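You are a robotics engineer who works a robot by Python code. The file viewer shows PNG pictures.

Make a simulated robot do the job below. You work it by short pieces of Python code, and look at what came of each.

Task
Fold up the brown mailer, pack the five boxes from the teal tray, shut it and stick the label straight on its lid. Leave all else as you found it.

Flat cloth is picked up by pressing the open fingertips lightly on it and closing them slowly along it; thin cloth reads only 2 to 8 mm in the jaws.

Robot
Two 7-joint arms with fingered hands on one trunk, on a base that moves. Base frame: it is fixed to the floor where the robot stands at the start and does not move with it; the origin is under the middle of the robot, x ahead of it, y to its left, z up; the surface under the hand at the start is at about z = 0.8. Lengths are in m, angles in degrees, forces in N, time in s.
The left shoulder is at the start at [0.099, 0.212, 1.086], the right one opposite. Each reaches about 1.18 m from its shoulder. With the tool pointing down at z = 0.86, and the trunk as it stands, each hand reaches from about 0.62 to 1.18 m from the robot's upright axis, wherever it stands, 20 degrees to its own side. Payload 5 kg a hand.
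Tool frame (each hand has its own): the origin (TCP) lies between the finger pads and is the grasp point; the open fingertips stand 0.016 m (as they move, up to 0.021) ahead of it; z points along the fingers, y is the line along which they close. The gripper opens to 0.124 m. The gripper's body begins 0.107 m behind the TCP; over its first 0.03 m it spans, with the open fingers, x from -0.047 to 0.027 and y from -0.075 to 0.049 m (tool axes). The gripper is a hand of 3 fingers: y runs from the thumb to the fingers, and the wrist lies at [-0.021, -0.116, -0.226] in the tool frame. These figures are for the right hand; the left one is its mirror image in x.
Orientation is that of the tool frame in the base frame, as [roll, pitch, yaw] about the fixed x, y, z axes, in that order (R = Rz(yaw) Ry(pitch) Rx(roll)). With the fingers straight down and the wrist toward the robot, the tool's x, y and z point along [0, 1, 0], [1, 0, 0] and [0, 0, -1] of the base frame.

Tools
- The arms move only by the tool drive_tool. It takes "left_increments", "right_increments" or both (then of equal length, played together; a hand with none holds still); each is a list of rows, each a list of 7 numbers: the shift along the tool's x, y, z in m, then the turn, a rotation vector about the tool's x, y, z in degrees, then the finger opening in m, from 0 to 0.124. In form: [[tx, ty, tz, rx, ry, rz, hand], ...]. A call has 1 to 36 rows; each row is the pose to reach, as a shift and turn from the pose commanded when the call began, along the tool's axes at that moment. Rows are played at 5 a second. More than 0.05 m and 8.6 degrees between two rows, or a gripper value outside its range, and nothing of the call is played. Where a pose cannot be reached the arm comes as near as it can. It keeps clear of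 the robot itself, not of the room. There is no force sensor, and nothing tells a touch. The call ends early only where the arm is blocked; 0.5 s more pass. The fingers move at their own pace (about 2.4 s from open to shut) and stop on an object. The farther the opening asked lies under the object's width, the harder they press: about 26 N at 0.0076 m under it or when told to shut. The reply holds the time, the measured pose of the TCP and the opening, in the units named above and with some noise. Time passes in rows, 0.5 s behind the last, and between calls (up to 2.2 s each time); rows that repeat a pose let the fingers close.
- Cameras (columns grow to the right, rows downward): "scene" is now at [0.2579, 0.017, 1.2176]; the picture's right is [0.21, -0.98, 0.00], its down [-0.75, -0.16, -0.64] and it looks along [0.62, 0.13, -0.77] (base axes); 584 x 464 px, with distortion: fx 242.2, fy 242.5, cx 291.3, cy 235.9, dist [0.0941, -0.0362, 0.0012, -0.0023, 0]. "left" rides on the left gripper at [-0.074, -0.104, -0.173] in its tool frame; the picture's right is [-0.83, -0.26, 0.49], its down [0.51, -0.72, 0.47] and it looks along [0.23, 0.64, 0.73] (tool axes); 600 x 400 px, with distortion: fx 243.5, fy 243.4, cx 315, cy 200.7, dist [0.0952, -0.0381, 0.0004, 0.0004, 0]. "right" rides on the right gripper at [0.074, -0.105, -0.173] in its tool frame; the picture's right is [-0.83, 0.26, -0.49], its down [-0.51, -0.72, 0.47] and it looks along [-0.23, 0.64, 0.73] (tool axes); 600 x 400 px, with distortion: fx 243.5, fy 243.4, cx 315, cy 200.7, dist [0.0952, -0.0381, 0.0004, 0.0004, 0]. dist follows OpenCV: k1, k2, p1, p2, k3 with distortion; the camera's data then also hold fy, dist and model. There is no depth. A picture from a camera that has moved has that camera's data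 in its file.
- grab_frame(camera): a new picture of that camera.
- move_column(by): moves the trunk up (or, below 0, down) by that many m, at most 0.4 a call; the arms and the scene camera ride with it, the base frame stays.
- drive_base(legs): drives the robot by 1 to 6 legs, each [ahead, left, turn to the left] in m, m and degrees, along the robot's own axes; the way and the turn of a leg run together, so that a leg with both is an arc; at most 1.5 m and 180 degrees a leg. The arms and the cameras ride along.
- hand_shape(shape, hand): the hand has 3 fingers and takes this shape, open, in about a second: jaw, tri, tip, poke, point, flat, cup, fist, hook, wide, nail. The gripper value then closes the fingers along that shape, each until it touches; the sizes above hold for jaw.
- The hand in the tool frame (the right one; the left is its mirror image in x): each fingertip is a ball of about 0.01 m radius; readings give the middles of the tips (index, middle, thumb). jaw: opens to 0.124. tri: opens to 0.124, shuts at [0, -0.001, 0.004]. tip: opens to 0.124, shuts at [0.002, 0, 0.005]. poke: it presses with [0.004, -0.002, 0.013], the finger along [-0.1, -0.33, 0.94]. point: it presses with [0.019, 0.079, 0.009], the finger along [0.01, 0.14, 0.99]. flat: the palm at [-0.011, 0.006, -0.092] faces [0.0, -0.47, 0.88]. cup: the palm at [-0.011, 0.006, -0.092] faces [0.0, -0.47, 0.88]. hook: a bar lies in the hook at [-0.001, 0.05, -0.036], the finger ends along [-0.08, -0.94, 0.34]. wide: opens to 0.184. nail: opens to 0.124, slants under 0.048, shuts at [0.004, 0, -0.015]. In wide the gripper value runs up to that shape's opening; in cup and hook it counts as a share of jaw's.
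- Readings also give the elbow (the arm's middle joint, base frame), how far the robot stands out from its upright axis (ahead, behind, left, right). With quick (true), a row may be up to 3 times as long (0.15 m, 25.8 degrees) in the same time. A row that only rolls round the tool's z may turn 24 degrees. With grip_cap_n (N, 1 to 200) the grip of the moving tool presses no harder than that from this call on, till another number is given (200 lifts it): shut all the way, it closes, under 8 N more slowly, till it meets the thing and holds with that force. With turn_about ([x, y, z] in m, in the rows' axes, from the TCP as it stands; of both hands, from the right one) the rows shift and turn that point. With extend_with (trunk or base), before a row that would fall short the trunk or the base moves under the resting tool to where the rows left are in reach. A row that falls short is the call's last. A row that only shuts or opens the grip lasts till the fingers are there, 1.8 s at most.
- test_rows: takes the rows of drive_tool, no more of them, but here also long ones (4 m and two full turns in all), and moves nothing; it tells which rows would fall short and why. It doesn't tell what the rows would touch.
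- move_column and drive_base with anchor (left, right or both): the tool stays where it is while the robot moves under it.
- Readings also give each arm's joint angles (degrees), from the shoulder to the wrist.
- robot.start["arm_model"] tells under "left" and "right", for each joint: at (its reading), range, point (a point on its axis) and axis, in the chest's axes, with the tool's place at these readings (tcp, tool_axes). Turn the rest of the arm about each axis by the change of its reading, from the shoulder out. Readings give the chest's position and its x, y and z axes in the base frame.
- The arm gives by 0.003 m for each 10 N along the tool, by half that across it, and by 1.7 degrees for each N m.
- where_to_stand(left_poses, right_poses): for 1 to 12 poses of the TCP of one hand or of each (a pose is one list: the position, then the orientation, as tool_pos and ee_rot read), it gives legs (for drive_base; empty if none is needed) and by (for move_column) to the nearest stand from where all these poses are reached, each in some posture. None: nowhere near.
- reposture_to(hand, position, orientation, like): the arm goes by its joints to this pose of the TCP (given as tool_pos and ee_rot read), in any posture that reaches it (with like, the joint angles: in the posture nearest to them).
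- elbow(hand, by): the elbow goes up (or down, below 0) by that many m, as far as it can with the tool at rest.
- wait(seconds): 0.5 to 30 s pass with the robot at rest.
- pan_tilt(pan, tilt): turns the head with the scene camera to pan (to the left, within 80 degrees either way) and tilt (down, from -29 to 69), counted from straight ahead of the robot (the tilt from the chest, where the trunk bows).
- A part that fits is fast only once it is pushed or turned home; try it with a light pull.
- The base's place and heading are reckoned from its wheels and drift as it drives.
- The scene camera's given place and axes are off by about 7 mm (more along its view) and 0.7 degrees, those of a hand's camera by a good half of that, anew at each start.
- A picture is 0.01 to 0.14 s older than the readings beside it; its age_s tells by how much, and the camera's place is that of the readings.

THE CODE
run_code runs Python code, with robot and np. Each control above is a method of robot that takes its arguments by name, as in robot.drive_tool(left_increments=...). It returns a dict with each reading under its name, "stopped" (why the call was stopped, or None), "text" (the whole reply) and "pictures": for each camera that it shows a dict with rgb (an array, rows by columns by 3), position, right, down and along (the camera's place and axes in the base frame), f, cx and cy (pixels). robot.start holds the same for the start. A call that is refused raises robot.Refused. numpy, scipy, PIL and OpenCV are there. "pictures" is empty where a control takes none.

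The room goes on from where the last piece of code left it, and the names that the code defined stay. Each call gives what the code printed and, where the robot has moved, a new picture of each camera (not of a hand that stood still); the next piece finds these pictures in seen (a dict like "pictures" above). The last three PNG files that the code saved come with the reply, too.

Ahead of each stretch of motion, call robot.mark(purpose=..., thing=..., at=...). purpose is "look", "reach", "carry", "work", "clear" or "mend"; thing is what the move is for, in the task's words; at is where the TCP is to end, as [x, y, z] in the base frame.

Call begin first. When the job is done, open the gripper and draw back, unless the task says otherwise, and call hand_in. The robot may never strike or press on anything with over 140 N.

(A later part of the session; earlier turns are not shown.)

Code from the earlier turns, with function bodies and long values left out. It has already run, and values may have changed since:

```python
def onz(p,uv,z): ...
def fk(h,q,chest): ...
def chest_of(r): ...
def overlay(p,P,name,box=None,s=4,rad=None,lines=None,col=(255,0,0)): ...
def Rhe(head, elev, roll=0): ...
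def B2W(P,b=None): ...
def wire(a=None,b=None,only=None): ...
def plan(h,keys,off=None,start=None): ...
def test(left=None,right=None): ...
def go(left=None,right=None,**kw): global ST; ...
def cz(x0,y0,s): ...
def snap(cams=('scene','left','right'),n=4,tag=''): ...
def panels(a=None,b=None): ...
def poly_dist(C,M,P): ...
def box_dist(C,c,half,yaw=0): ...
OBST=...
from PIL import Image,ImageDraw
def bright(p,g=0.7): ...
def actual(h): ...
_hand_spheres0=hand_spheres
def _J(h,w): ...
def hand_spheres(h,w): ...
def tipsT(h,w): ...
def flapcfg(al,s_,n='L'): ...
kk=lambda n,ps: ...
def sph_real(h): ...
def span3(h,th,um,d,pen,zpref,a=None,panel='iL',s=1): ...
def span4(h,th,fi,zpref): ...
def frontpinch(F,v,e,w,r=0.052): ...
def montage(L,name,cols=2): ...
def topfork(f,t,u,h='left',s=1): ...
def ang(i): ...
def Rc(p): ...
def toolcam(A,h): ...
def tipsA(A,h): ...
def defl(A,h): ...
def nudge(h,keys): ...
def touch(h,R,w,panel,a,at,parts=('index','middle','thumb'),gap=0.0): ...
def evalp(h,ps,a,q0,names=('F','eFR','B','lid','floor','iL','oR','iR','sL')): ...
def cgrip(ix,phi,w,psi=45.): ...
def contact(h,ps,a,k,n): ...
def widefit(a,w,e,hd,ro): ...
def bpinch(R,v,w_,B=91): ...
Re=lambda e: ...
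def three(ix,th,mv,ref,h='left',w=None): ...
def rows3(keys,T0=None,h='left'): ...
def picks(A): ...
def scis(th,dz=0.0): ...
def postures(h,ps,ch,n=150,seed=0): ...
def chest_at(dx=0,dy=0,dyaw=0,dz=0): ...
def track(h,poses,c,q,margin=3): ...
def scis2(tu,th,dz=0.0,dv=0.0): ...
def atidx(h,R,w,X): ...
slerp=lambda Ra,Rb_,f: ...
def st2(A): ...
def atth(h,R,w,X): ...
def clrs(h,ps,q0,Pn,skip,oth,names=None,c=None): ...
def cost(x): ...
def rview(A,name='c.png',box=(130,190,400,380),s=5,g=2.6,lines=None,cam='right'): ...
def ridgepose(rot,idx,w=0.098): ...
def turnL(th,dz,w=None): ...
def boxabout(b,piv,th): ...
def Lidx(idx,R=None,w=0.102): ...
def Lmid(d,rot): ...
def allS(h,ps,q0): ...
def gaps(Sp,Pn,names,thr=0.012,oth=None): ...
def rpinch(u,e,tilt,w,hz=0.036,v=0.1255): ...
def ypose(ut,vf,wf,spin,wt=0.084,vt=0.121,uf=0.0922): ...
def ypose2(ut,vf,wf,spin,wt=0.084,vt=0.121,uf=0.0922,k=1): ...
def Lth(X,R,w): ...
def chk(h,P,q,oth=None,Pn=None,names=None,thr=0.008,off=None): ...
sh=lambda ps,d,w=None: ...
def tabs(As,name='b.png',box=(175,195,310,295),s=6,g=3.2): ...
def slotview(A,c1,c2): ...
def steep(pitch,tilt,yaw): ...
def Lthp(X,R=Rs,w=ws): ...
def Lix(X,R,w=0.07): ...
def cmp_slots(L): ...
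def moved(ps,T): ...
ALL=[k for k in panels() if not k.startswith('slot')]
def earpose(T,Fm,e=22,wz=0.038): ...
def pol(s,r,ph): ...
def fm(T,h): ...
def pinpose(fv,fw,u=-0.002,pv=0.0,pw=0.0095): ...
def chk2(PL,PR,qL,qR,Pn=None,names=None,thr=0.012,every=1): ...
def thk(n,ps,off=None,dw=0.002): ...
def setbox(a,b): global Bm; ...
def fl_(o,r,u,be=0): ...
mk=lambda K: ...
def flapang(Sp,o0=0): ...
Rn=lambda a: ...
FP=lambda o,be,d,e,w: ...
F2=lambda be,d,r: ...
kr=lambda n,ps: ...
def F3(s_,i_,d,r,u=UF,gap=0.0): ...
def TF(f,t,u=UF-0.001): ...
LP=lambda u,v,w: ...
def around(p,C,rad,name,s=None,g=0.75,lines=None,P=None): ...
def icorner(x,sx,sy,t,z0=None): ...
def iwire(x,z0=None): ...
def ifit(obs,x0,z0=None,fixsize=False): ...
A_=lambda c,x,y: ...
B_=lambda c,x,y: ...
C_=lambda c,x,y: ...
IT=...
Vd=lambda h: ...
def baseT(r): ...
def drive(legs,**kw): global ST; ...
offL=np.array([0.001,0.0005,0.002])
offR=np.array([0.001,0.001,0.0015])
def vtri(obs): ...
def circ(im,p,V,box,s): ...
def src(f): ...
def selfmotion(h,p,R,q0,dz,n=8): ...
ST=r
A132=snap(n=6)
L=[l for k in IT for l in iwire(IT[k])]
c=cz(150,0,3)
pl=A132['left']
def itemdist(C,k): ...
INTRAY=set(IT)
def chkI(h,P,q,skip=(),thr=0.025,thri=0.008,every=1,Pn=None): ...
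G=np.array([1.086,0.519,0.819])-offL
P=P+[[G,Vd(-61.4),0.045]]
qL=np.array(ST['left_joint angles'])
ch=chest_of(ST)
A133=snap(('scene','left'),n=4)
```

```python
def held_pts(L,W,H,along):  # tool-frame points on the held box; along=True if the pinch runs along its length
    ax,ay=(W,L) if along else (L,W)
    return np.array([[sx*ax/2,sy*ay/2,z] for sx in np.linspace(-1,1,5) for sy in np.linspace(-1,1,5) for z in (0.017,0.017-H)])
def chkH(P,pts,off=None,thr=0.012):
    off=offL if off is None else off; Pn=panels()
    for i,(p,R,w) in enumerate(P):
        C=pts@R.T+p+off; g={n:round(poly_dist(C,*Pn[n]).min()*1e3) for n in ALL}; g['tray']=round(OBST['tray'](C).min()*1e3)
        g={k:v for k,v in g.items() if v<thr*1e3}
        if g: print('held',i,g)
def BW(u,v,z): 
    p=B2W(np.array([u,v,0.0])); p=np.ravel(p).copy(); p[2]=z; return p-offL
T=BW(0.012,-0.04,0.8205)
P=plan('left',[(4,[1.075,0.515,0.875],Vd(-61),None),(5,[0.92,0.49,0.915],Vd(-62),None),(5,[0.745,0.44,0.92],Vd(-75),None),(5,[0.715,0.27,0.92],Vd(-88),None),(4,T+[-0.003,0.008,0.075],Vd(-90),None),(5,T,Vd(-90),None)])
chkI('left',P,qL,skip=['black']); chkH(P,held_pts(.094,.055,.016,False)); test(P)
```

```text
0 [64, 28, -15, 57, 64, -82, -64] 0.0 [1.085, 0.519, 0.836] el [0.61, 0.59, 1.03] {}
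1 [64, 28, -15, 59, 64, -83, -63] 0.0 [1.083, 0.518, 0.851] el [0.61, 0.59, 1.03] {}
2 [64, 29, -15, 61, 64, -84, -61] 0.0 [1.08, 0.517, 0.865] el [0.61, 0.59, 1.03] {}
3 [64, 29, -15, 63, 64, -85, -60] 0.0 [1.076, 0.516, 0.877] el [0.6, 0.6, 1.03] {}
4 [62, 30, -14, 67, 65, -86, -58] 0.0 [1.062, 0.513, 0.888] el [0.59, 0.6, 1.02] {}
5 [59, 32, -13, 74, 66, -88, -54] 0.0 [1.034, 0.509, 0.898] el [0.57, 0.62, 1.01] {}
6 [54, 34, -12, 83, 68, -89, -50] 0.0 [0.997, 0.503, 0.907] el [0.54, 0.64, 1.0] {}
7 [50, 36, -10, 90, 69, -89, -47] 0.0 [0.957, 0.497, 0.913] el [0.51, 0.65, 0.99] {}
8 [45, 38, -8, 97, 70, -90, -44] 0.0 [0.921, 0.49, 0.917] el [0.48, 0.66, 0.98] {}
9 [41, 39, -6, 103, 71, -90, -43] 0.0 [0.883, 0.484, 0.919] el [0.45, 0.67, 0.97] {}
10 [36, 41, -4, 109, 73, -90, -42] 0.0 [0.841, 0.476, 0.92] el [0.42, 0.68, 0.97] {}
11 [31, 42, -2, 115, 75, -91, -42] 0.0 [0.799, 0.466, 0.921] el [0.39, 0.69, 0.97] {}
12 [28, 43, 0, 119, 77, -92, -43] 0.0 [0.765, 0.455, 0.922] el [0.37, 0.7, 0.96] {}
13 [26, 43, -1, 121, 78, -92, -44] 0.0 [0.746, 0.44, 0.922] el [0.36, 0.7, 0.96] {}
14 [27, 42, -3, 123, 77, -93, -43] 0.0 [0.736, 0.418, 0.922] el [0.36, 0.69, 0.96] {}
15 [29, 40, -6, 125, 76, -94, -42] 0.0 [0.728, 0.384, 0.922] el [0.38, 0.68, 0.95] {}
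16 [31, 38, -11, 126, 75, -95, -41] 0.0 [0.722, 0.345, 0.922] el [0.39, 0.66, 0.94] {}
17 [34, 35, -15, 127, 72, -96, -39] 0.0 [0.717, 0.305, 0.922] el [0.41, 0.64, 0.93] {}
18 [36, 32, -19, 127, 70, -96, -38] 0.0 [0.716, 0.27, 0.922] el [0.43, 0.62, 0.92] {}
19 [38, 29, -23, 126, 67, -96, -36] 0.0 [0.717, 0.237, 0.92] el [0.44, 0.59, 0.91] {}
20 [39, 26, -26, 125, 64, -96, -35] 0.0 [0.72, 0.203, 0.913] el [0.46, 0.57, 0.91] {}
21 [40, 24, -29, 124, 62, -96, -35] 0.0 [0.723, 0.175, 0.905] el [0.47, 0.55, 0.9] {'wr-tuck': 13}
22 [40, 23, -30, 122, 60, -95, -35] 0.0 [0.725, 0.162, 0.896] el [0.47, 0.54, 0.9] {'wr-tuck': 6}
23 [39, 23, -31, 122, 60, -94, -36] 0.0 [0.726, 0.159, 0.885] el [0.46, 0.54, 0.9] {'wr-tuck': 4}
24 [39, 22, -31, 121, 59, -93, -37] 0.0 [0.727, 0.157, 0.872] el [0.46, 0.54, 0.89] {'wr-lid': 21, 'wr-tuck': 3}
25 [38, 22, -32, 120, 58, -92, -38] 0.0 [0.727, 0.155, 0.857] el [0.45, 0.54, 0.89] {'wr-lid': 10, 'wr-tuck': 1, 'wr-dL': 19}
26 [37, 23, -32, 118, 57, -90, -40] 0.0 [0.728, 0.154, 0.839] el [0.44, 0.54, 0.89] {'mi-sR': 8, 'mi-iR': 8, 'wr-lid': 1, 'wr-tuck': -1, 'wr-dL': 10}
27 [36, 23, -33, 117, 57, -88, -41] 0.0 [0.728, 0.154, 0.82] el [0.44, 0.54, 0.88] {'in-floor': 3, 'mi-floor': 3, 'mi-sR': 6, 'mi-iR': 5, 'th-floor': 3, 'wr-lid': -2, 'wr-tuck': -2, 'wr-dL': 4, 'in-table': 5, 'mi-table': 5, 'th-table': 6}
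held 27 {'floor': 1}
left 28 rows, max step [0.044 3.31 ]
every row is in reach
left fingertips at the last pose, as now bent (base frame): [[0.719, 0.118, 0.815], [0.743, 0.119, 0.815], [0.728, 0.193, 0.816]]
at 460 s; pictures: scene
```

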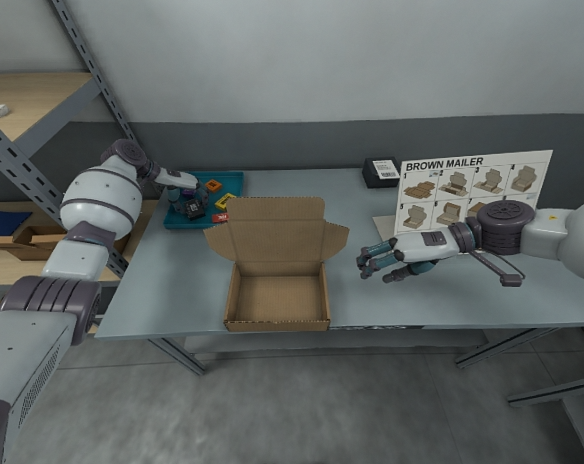

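```python
T=BW(0.008,-0.028,0.8205)
P=plan('left',[(4,[1.075,0.515,0.875],Vd(-61),None),(5,[0.92,0.49,0.915],Vd(-62),None),(5,[0.745,0.44,0.92],Vd(-75),None),(5,[0.712,0.275,0.92],Vd(-88),None),(4,T+[-0.004,0.008,0.075],Vd(-90),None),(6,T,Vd(-90),None)])
q=qL
for ps in P[:-3]: _,q,_=allS('left',ps,q)
chkI('left',[[p,R,0.066] for p,R,w in P[-3:]],q,skip=['black'])
robot.mark(purpose='carry',thing='black box into the mailer',at=(T+offL).round(3).tolist())
r=go(P); INTRAY.discard('black')
qL=np.array(ST['left_joint angles']); ch=chest_of(ST)
A134=snap(n=4)
around(A134['right'],np.array([0.72,0.19,0.83]),0.16,'r.png',lines=wire())
```

```text
0 [37, 24, -31, 120, 59, -91, -39] 0.0 [0.723, 0.167, 0.85] el [0.44, 0.55, 0.89] {'wr-lid': 10, 'wr-tuck': 5, 'wr-dL': 15}
1 [36, 24, -31, 119, 58, -90, -41] 0.0 [0.724, 0.166, 0.836] el [0.44, 0.55, 0.89] {'wr-lid': 4, 'wr-tuck': 3, 'wr-dL': 8}
2 [35, 24, -31, 118, 57, -88, -42] 0.0 [0.724, 0.166, 0.82] el [0.43, 0.55, 0.89] {'in-floor': 3, 'mi-floor': 3, 'th-floor': 3, 'wr-lid': 2, 'wr-tuck': 2, 'wr-dL': 3, 'in-table': 5, 'mi-table': 5, 'th-table': 6}
left pos [0.7249 0.1653 0.8192] err mm [ 1.9 -0.   0.7] rot err [-0.2 -0.   0.1] w 0.0416 jaw q [ 34.  23. -31. 118.  57. -89. -42.] elb [0.42 0.54 0.88]
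right pos [ 0.7166 -0.0455  0.9458] err mm [0.3 3.3 1.8] rot err [ 0.4  0.3 -0.2] w 0.0484 jaw q [ 114.   75. -124.  117.  -20.   40.   76.] elb [ 0.44 -0.51  1.3 ]
t 466.8 stopped None
["left joints allow a turn about the tool's z of: [180.0, -100.0]"]
r.png (199, 153, 363, 283) 8
at 467 s; pictures: scene, left, r.png
```

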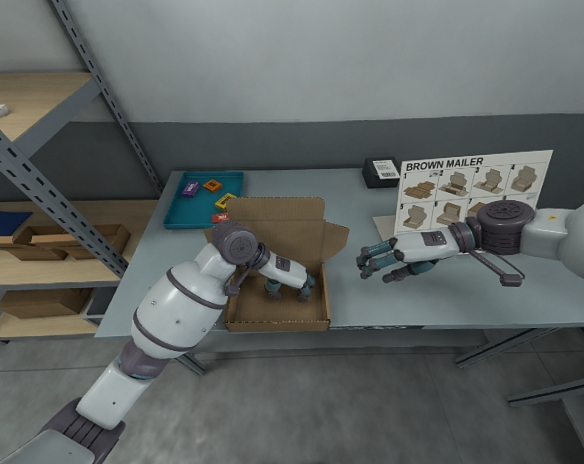

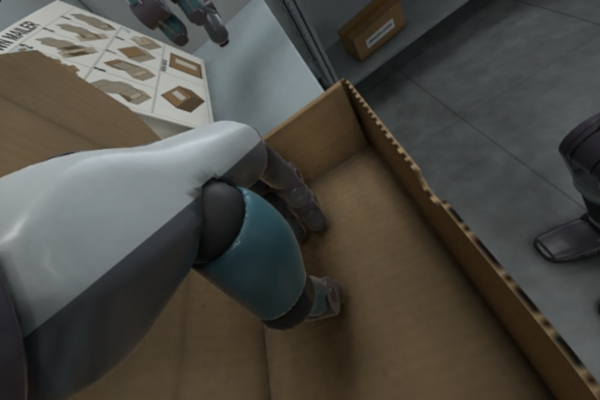

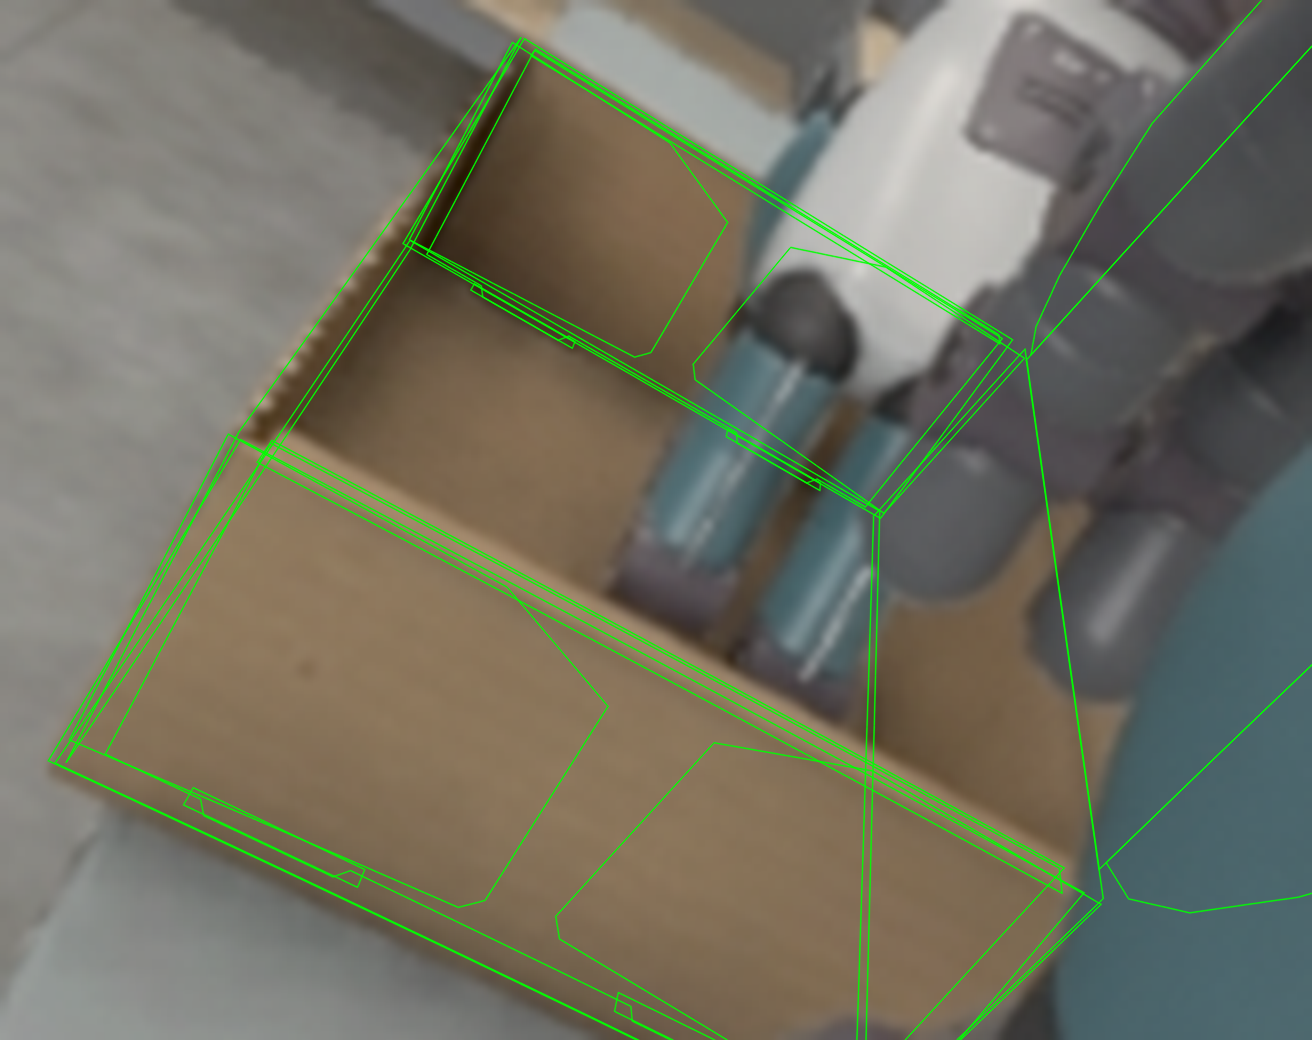

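```python
overlay(bright(A134['scene'],0.7),None,'s.png',(60,140,360,464),4)
overlay(bright(A134['right'],0.7),None,'r.png',(0,0,600,400),2)
overlay(bright(A134['left'],0.7),None,'l.png',(0,0,600,400),2)
```

```text
at 467 s; pictures: s.png, r.png, l.png
```

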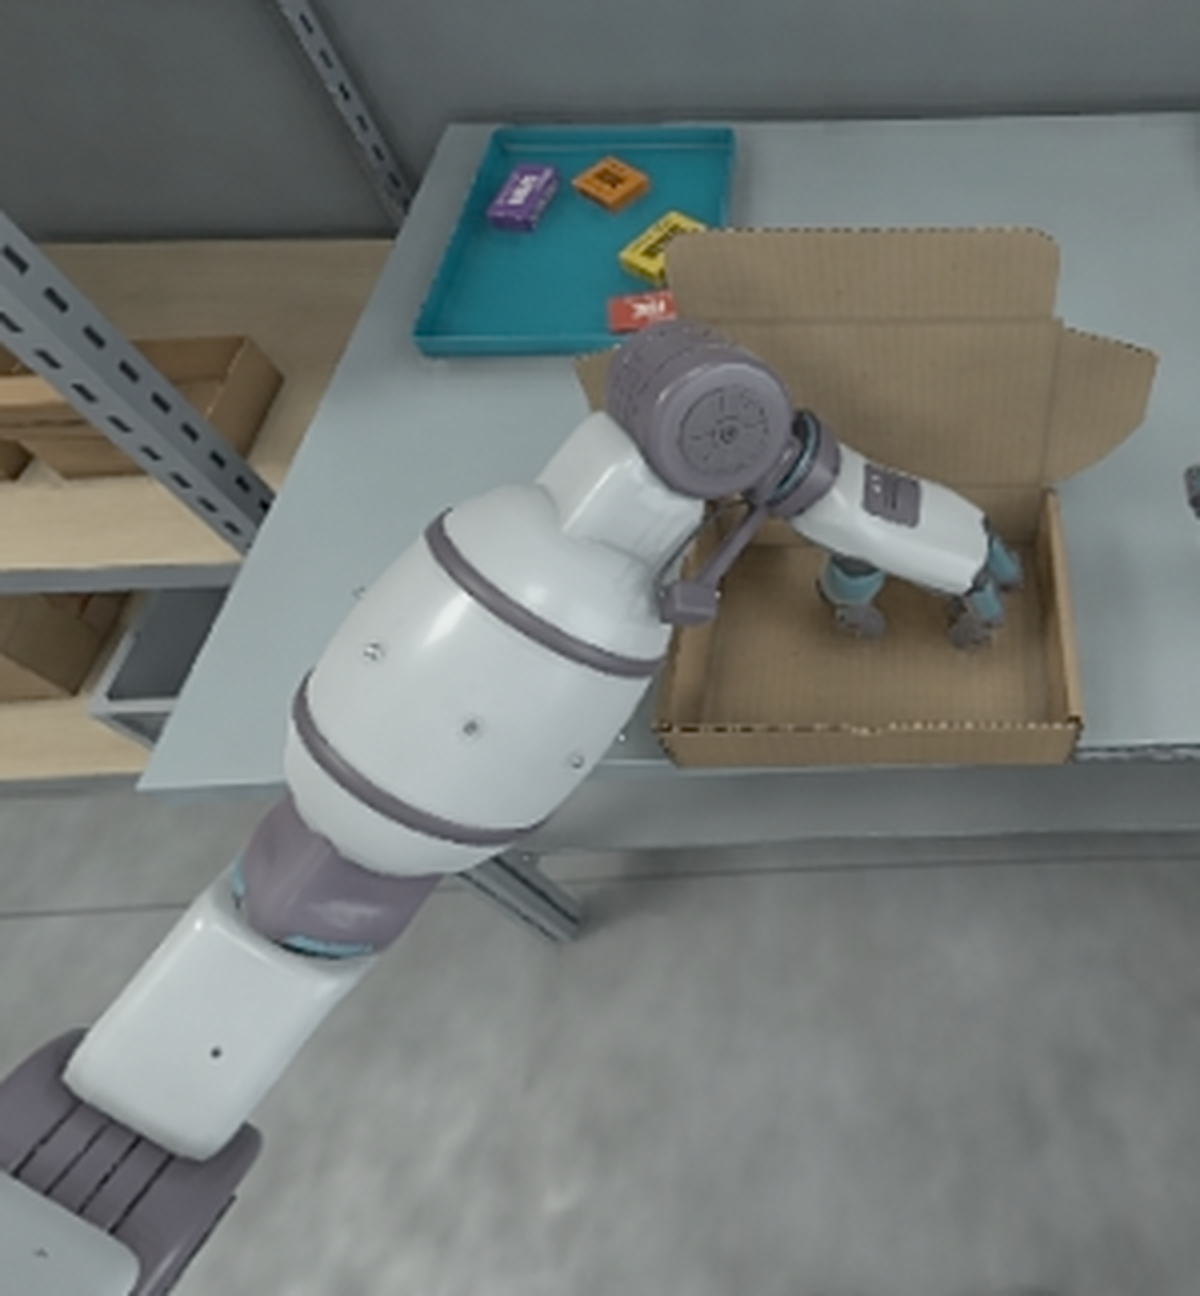

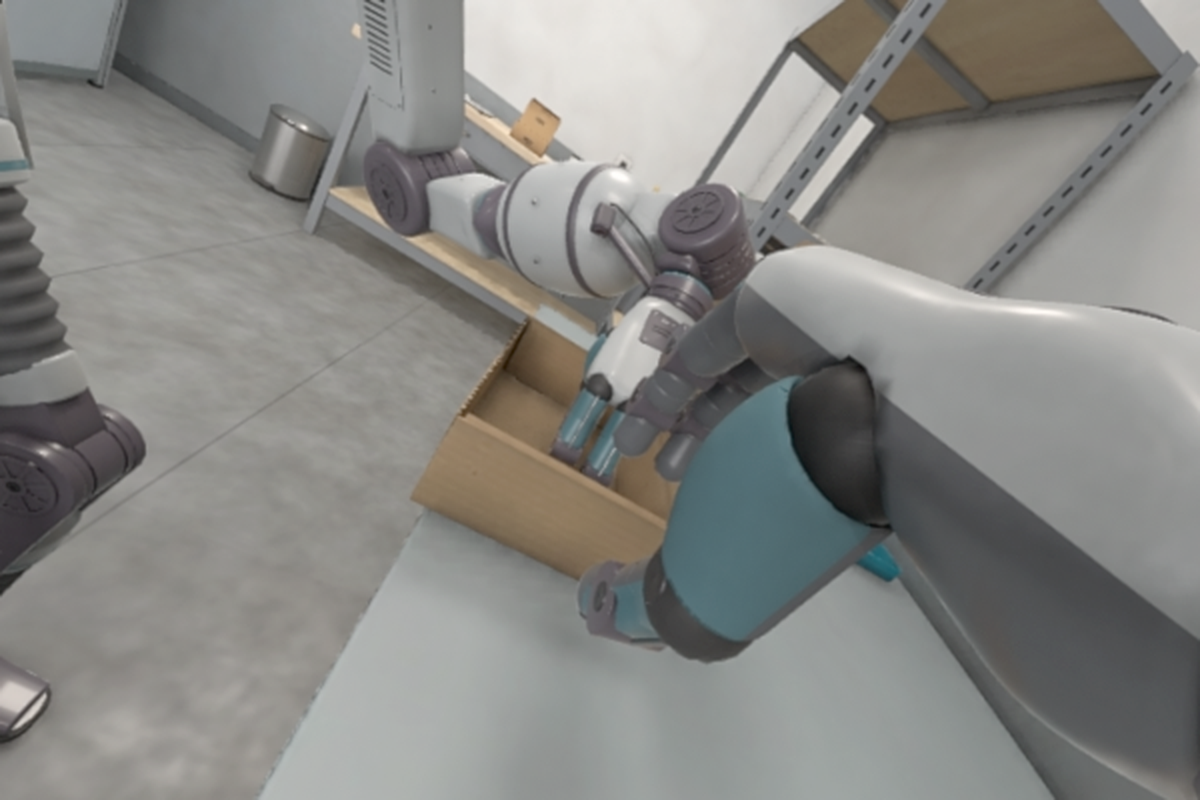

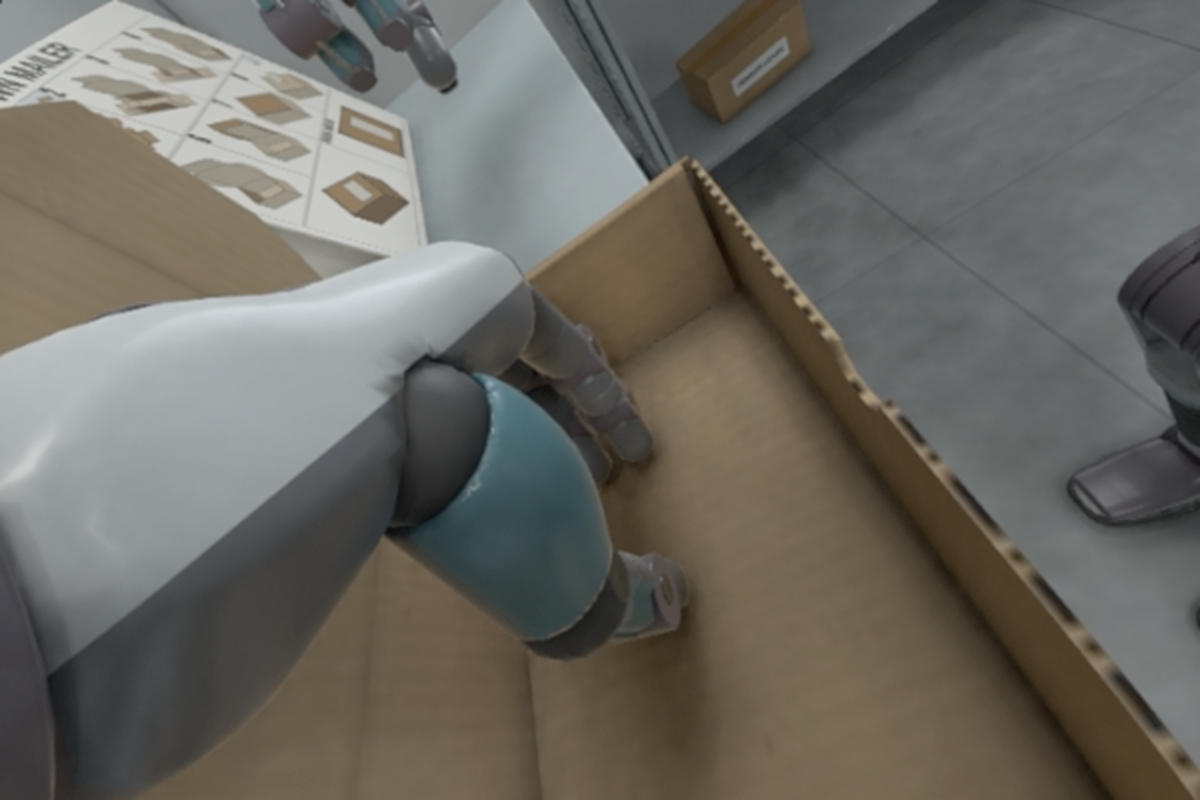

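```python
E=np.array([0.725,0.44,0.935])
P=plan('left',[(4,T+[-0.004,0.008,0.075],Vd(-90),0.05),(3,[0.712,0.26,0.93],Vd(-88),0.06),(6,E,Vd(-75),0.078)])
chkI('left',P,qL,every=2)
robot.mark(purpose='mend',thing='black box that slipped out of the hand',at=E.tolist())
r=go(P)
qL=np.array(ST['left_joint angles']); ch=chest_of(ST)
A135=snap(n=4)
overlay(bright(A135['scene'],0.7),None,'s.png',(60,140,360,464),4)
```

```text
0 [36, 23, -30, 119, 58, -91, -40] 0.0 [0.724, 0.166, 0.842] el [0.44, 0.54, 0.89] {'wr-lid': 7, 'wr-tuck': 4, 'wr-dL': 11}
2 [38, 23, -29, 122, 60, -94, -37] 0.0 [0.721, 0.17, 0.88] el [0.45, 0.54, 0.89] {'wr-tuck': 9}
4 [39, 24, -26, 125, 63, -97, -35] 0.0 [0.718, 0.191, 0.911] el [0.46, 0.56, 0.9] {'wr-tuck': 24}
6 [36, 30, -19, 128, 69, -98, -36] 0.0 [0.713, 0.26, 0.932] el [0.44, 0.6, 0.92] {}
8 [33, 35, -12, 128, 73, -98, -39] 0.0 [0.714, 0.32, 0.935] el [0.41, 0.64, 0.93] {}
10 [28, 38, -4, 127, 76, -97, -41] 0.0 [0.718, 0.38, 0.936] el [0.38, 0.67, 0.94] {}
12 [24, 41, 3, 125, 78, -95, -42] 0.0 [0.726, 0.44, 0.937] el [0.35, 0.69, 0.95] {}
left pos [0.7263 0.439  0.937 ] err mm [ 1.3 -1.   2. ] rot err [-0.2 -0.1 -0. ] w 0.0771 jaw q [ 24.  42.   3. 125.  78. -94. -42.] elb [0.35 0.69 0.96]
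right pos [ 0.7165 -0.0452  0.9458] err mm [0.2 3.6 1.8] rot err [ 0.4  0.3 -0.2] w 0.0484 jaw q [ 114.   75. -124.  117.  -20.   40.   76.] elb [ 0.44 -0.51  1.3 ]
t 470.2 stopped None
["left joints allow a turn about the tool's z of: [170.0, -170.0]"]
at 470 s; pictures: scene, left, s.png
```

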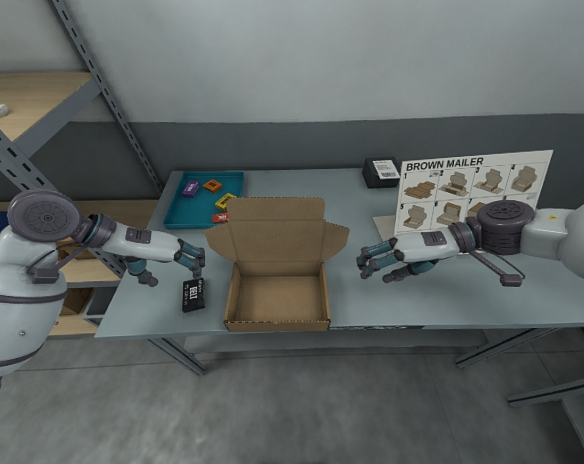

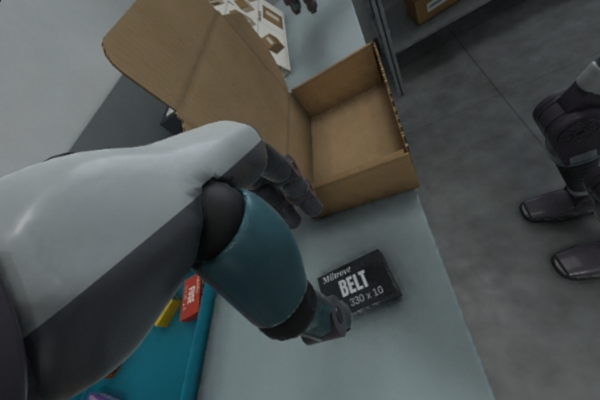

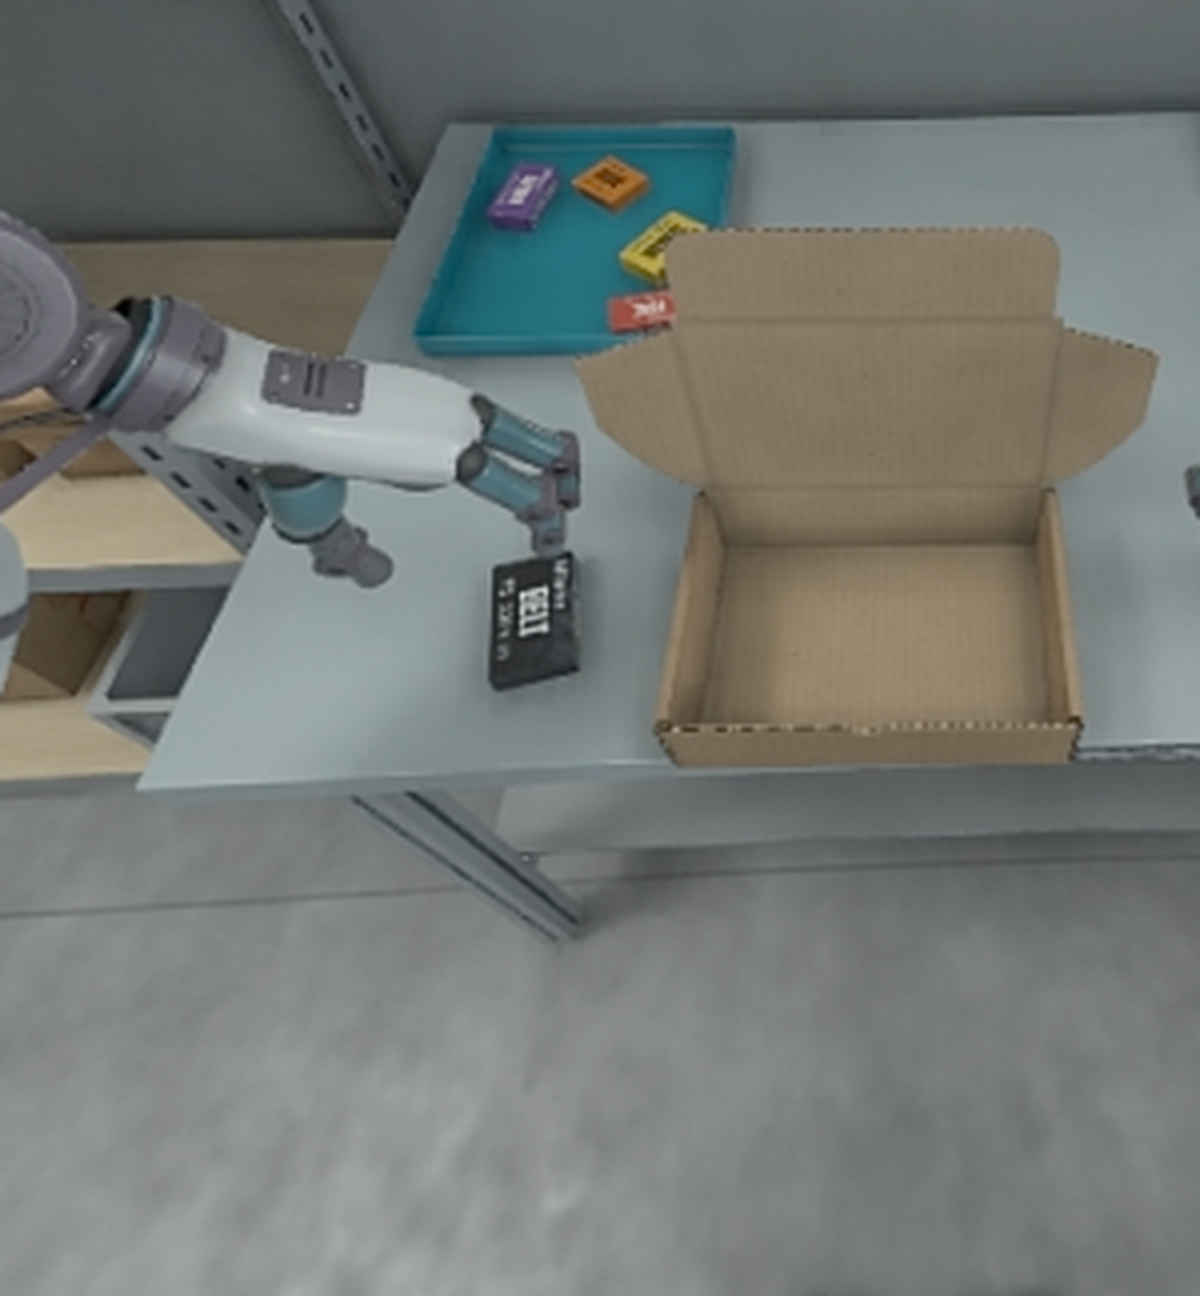

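```python
f=around(A135['left'],np.array([0.74,0.44,0.81]),0.08,'l.png',g=0.6)
f2=around(A135['scene'],np.array([0.74,0.44,0.81]),0.08,'s.png',g=0.6)
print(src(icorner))
```

```text
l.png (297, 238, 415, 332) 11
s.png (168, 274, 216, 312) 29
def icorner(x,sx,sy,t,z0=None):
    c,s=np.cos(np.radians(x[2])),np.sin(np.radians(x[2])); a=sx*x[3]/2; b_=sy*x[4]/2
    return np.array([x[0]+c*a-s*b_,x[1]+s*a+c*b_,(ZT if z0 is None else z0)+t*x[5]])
at 470 s; pictures: l.png, s.png
```

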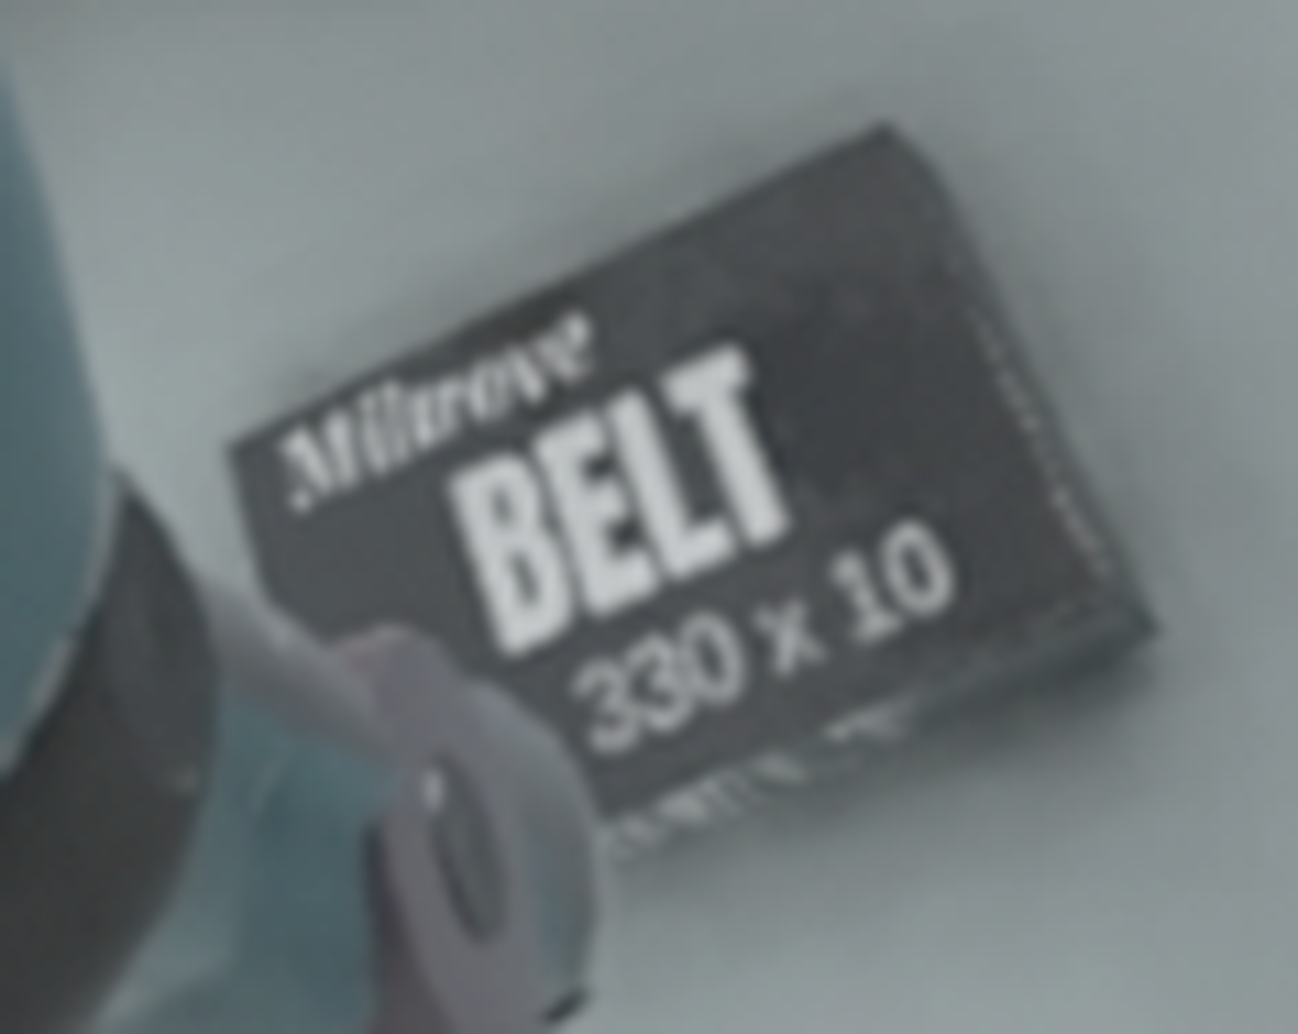

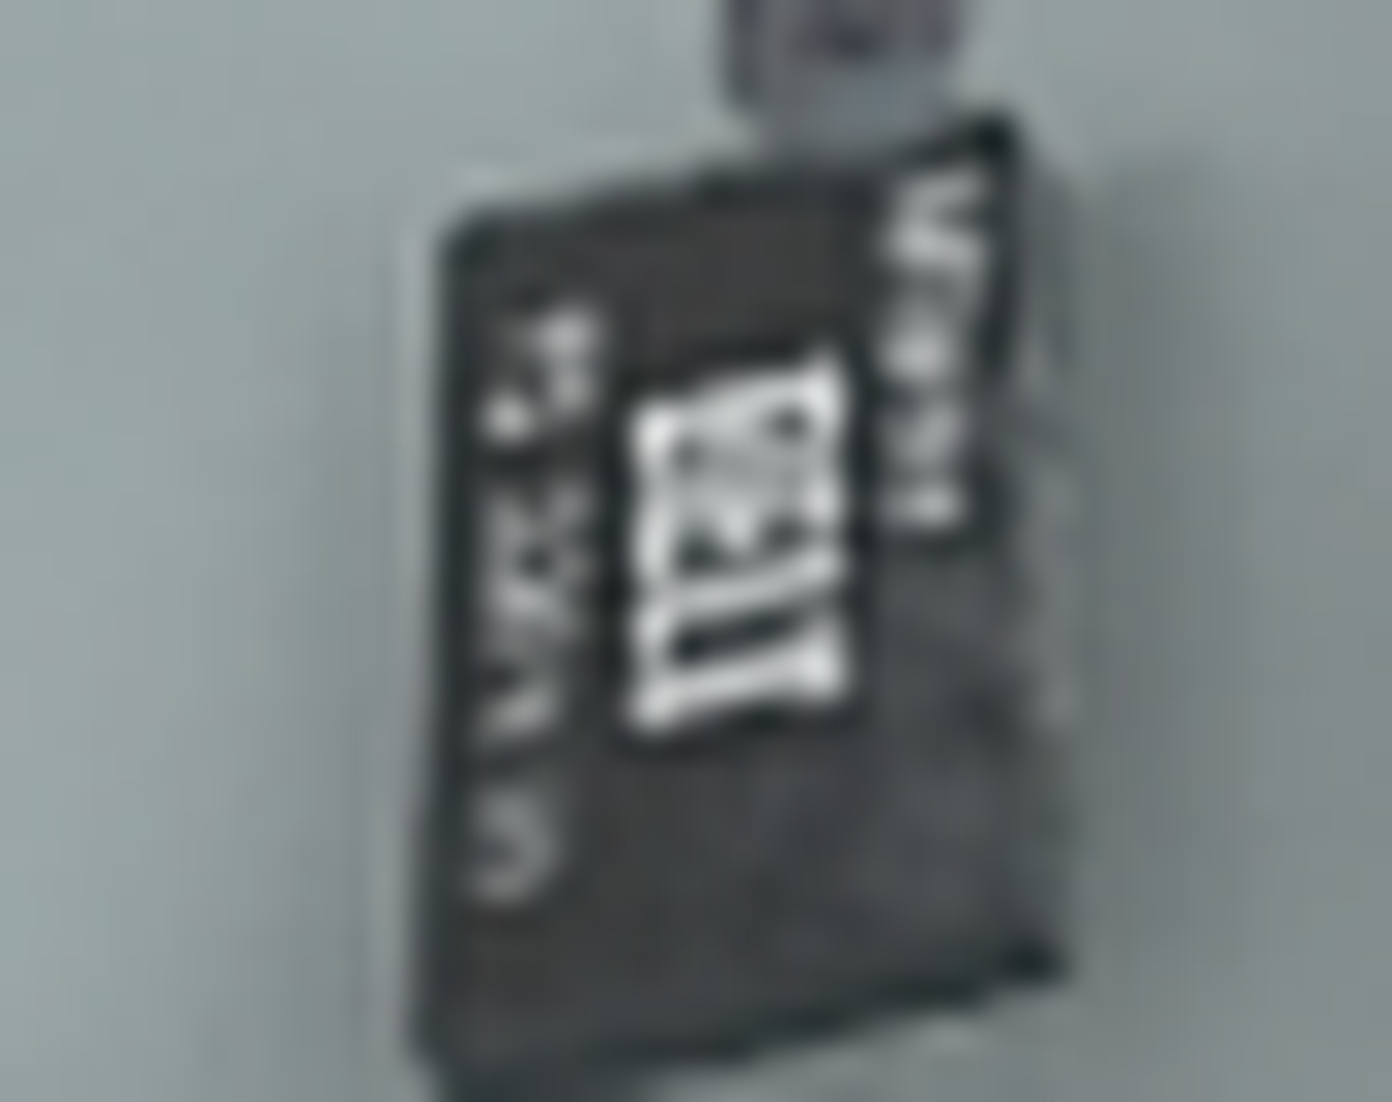

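```python
pl=A135['left']; ps_=A135['scene']
obs=[(pl,(1,-1,1),f(222,447)),(pl,(-1,-1,1),f(886,118)),(pl,(-1,1,1),f(1118,592)),(pl,(-1,1,0),f(1163,632)),(pl,(-1,-1,0),f(940,175)),
     (ps_,(1,1,1),f2(440,222)),(ps_,(1,-1,1),f2(1010,100)),(ps_,(-1,1,1),f2(405,1055)),(ps_,(-1,-1,0),f2(1075,985))]
xb=ifit(obs,[0.74,0.44,12,0.094,0.055,0.016],z0=0.800)
xb2=ifit(obs[:5],xb,z0=0.800)
f=around(pl,np.array([0.74,0.44,0.81]),0.08,'l.png',g=0.6,lines=iwire(xb,0.8))
print(tipsT('left',0.078),tipsT('left',0.055),ST['left_fingertips'])
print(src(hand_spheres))
```

```text
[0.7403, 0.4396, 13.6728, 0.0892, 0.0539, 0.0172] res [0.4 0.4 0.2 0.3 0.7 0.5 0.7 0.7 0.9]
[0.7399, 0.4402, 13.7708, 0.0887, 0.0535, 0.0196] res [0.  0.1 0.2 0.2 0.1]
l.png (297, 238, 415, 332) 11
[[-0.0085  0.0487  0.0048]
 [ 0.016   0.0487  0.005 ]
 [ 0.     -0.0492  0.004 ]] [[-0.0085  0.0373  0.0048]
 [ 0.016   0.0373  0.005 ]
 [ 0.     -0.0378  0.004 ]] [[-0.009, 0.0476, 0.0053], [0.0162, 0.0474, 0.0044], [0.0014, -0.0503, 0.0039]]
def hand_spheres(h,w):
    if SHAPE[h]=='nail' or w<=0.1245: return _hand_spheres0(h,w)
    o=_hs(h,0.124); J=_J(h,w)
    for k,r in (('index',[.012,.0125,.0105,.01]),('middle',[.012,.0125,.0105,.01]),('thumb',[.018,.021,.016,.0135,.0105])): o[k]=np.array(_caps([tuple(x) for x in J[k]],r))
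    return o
at 470 s; pictures: l.png
```

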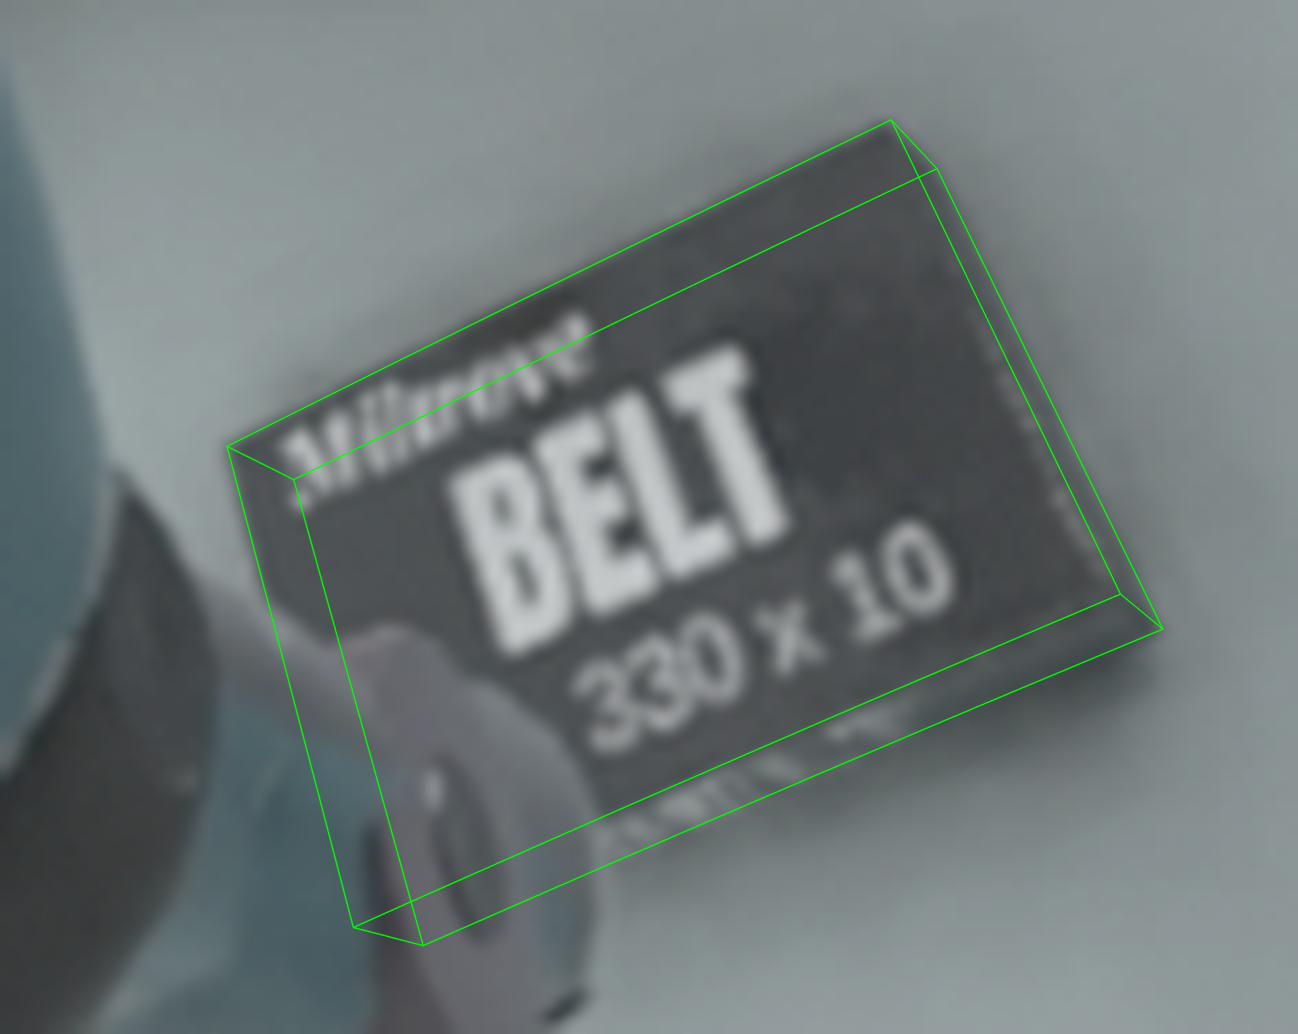

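```python
for A in (A132,A133,A134,A135): print(A['st']['left_width'],A['st']['left_fingertips'],tipsA(A,'left').round(4).tolist())
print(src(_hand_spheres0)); print(_J('left',0.055))
G=np.array([0.740,0.440,0.814])-offL
Rg=Rhe(-76.3,90,0)
P=plan('left',[(4,G+[-0.002,0,0.04],Rg,0.074),(5,G,Rg,0.074)])
INTRAY.discard('black'); chkI('left',P,qL,every=2)
```

```text
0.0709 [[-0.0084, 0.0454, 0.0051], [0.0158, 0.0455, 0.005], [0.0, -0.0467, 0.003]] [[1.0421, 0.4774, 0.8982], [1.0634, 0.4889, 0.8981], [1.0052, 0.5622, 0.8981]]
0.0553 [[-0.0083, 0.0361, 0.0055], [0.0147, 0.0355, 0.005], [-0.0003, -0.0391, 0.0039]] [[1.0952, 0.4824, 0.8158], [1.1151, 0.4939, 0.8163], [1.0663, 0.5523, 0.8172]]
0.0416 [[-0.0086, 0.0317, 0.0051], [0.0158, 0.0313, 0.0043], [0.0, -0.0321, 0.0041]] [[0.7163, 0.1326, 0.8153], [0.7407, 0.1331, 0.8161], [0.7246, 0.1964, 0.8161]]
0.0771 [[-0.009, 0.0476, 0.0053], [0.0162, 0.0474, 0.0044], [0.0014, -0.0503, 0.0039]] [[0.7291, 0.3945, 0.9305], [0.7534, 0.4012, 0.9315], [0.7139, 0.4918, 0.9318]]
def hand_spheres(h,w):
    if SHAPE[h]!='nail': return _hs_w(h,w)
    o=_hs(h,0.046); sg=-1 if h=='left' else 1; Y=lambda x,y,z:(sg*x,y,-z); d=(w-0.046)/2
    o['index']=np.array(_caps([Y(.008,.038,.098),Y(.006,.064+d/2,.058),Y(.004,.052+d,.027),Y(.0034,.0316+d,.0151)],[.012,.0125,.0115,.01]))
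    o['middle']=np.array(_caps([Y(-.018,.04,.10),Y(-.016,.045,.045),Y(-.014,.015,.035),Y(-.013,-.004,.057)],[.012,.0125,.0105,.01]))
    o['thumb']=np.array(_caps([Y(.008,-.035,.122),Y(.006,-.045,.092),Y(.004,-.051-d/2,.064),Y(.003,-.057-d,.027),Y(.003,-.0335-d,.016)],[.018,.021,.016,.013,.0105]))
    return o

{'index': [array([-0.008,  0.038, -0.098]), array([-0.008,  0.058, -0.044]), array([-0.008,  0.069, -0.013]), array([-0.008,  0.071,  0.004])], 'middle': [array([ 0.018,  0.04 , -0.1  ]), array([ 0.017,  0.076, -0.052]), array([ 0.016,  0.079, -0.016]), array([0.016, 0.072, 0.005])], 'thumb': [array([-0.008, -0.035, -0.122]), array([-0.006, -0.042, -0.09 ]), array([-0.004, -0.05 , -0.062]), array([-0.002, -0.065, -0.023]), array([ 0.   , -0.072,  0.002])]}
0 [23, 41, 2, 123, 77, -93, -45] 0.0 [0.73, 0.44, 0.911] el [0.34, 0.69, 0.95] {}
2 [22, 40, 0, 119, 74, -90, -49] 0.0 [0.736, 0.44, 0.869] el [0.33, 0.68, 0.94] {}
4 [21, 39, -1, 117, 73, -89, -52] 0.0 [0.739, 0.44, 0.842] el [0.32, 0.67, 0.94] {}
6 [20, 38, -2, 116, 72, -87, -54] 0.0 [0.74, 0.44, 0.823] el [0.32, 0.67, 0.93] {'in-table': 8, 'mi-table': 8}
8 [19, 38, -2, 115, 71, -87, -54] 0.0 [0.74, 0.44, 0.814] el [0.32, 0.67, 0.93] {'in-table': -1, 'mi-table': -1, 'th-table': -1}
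at 470 s; pictures: none, as the robot has not moved
```

```python
robot.mark(purpose='mend',thing='black box on the bench, grip again',at=(G+offL).round(3).tolist())
P=P+[[G+[0,0,0.0005],Rg,0.04]]
r=go(P,grip_cap_n=200); print(ST['left_fingertips'])
A136=snap(('left',),n=2)
P=plan('left',[(4,G+[0,0,0.035],Rg,0.04)])
r=go(P); print(ST['left_fingertips'])
qL=np.array(ST['left_joint angles']); ch=chest_of(ST)
A137=snap(('left','scene'),n=4)
im=np.hstack([bright(A['left'],0.6)['rgb'][170:350,250:420] for A in (A133,A136,A137)])
Image.fromarray(np.clip(im,0,255).astype(np.uint8)).resize((1530,540),Image.BICUBIC).save('l.png')
```

```text
left pos [0.7409 0.4406 0.8157] err mm [1.9 1.1 3.2] rot err [-0.  -0.   0.3] w 0.0549 jaw q [ 20.  38.  -2. 115.  71. -87. -54.] elb [0.32 0.67 0.93]
right pos [ 0.7161 -0.0455  0.9457] err mm [-0.2  3.3  1.7] rot err [ 0.4  0.3 -0.2] w 0.0484 jaw q [ 114.   75. -124.  117.  -20.   40.   76.] elb [ 0.44 -0.5   1.3 ]
t 473.0 stopped None
["left joints allow a turn about the tool's z of: [160.0, -190.0]"]
[[-0.0088, 0.0346, 0.0041], [0.0156, 0.0322, 0.0041], [0.0006, -0.0413, 0.0041]]
left pos [0.7403 0.4406 0.8478] err mm [1.3 1.1 0.8] rot err [-0.2  0.1  0.2] w 0.0453 jaw q [ 21.  39.  -1. 118.  73. -89. -52.] elb [0.33 0.67 0.94]
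right pos [ 0.7165 -0.0454  0.9458] err mm [0.2 3.4 1.8] rot err [ 0.4  0.3 -0.2] w 0.0484 jaw q [ 114.   75. -124.  117.  -20.   40.   76.] elb [ 0.44 -0.5   1.3 ]
t 474.3 stopped None
["left joints allow a turn about the tool's z of: [170.0, -190.0]"]
[[-0.0077, 0.0312, 0.0056], [0.0164, 0.0287, 0.0053], [0.0001, -0.0374, 0.0033]]
at 474 s; pictures: scene, left, l.png
```

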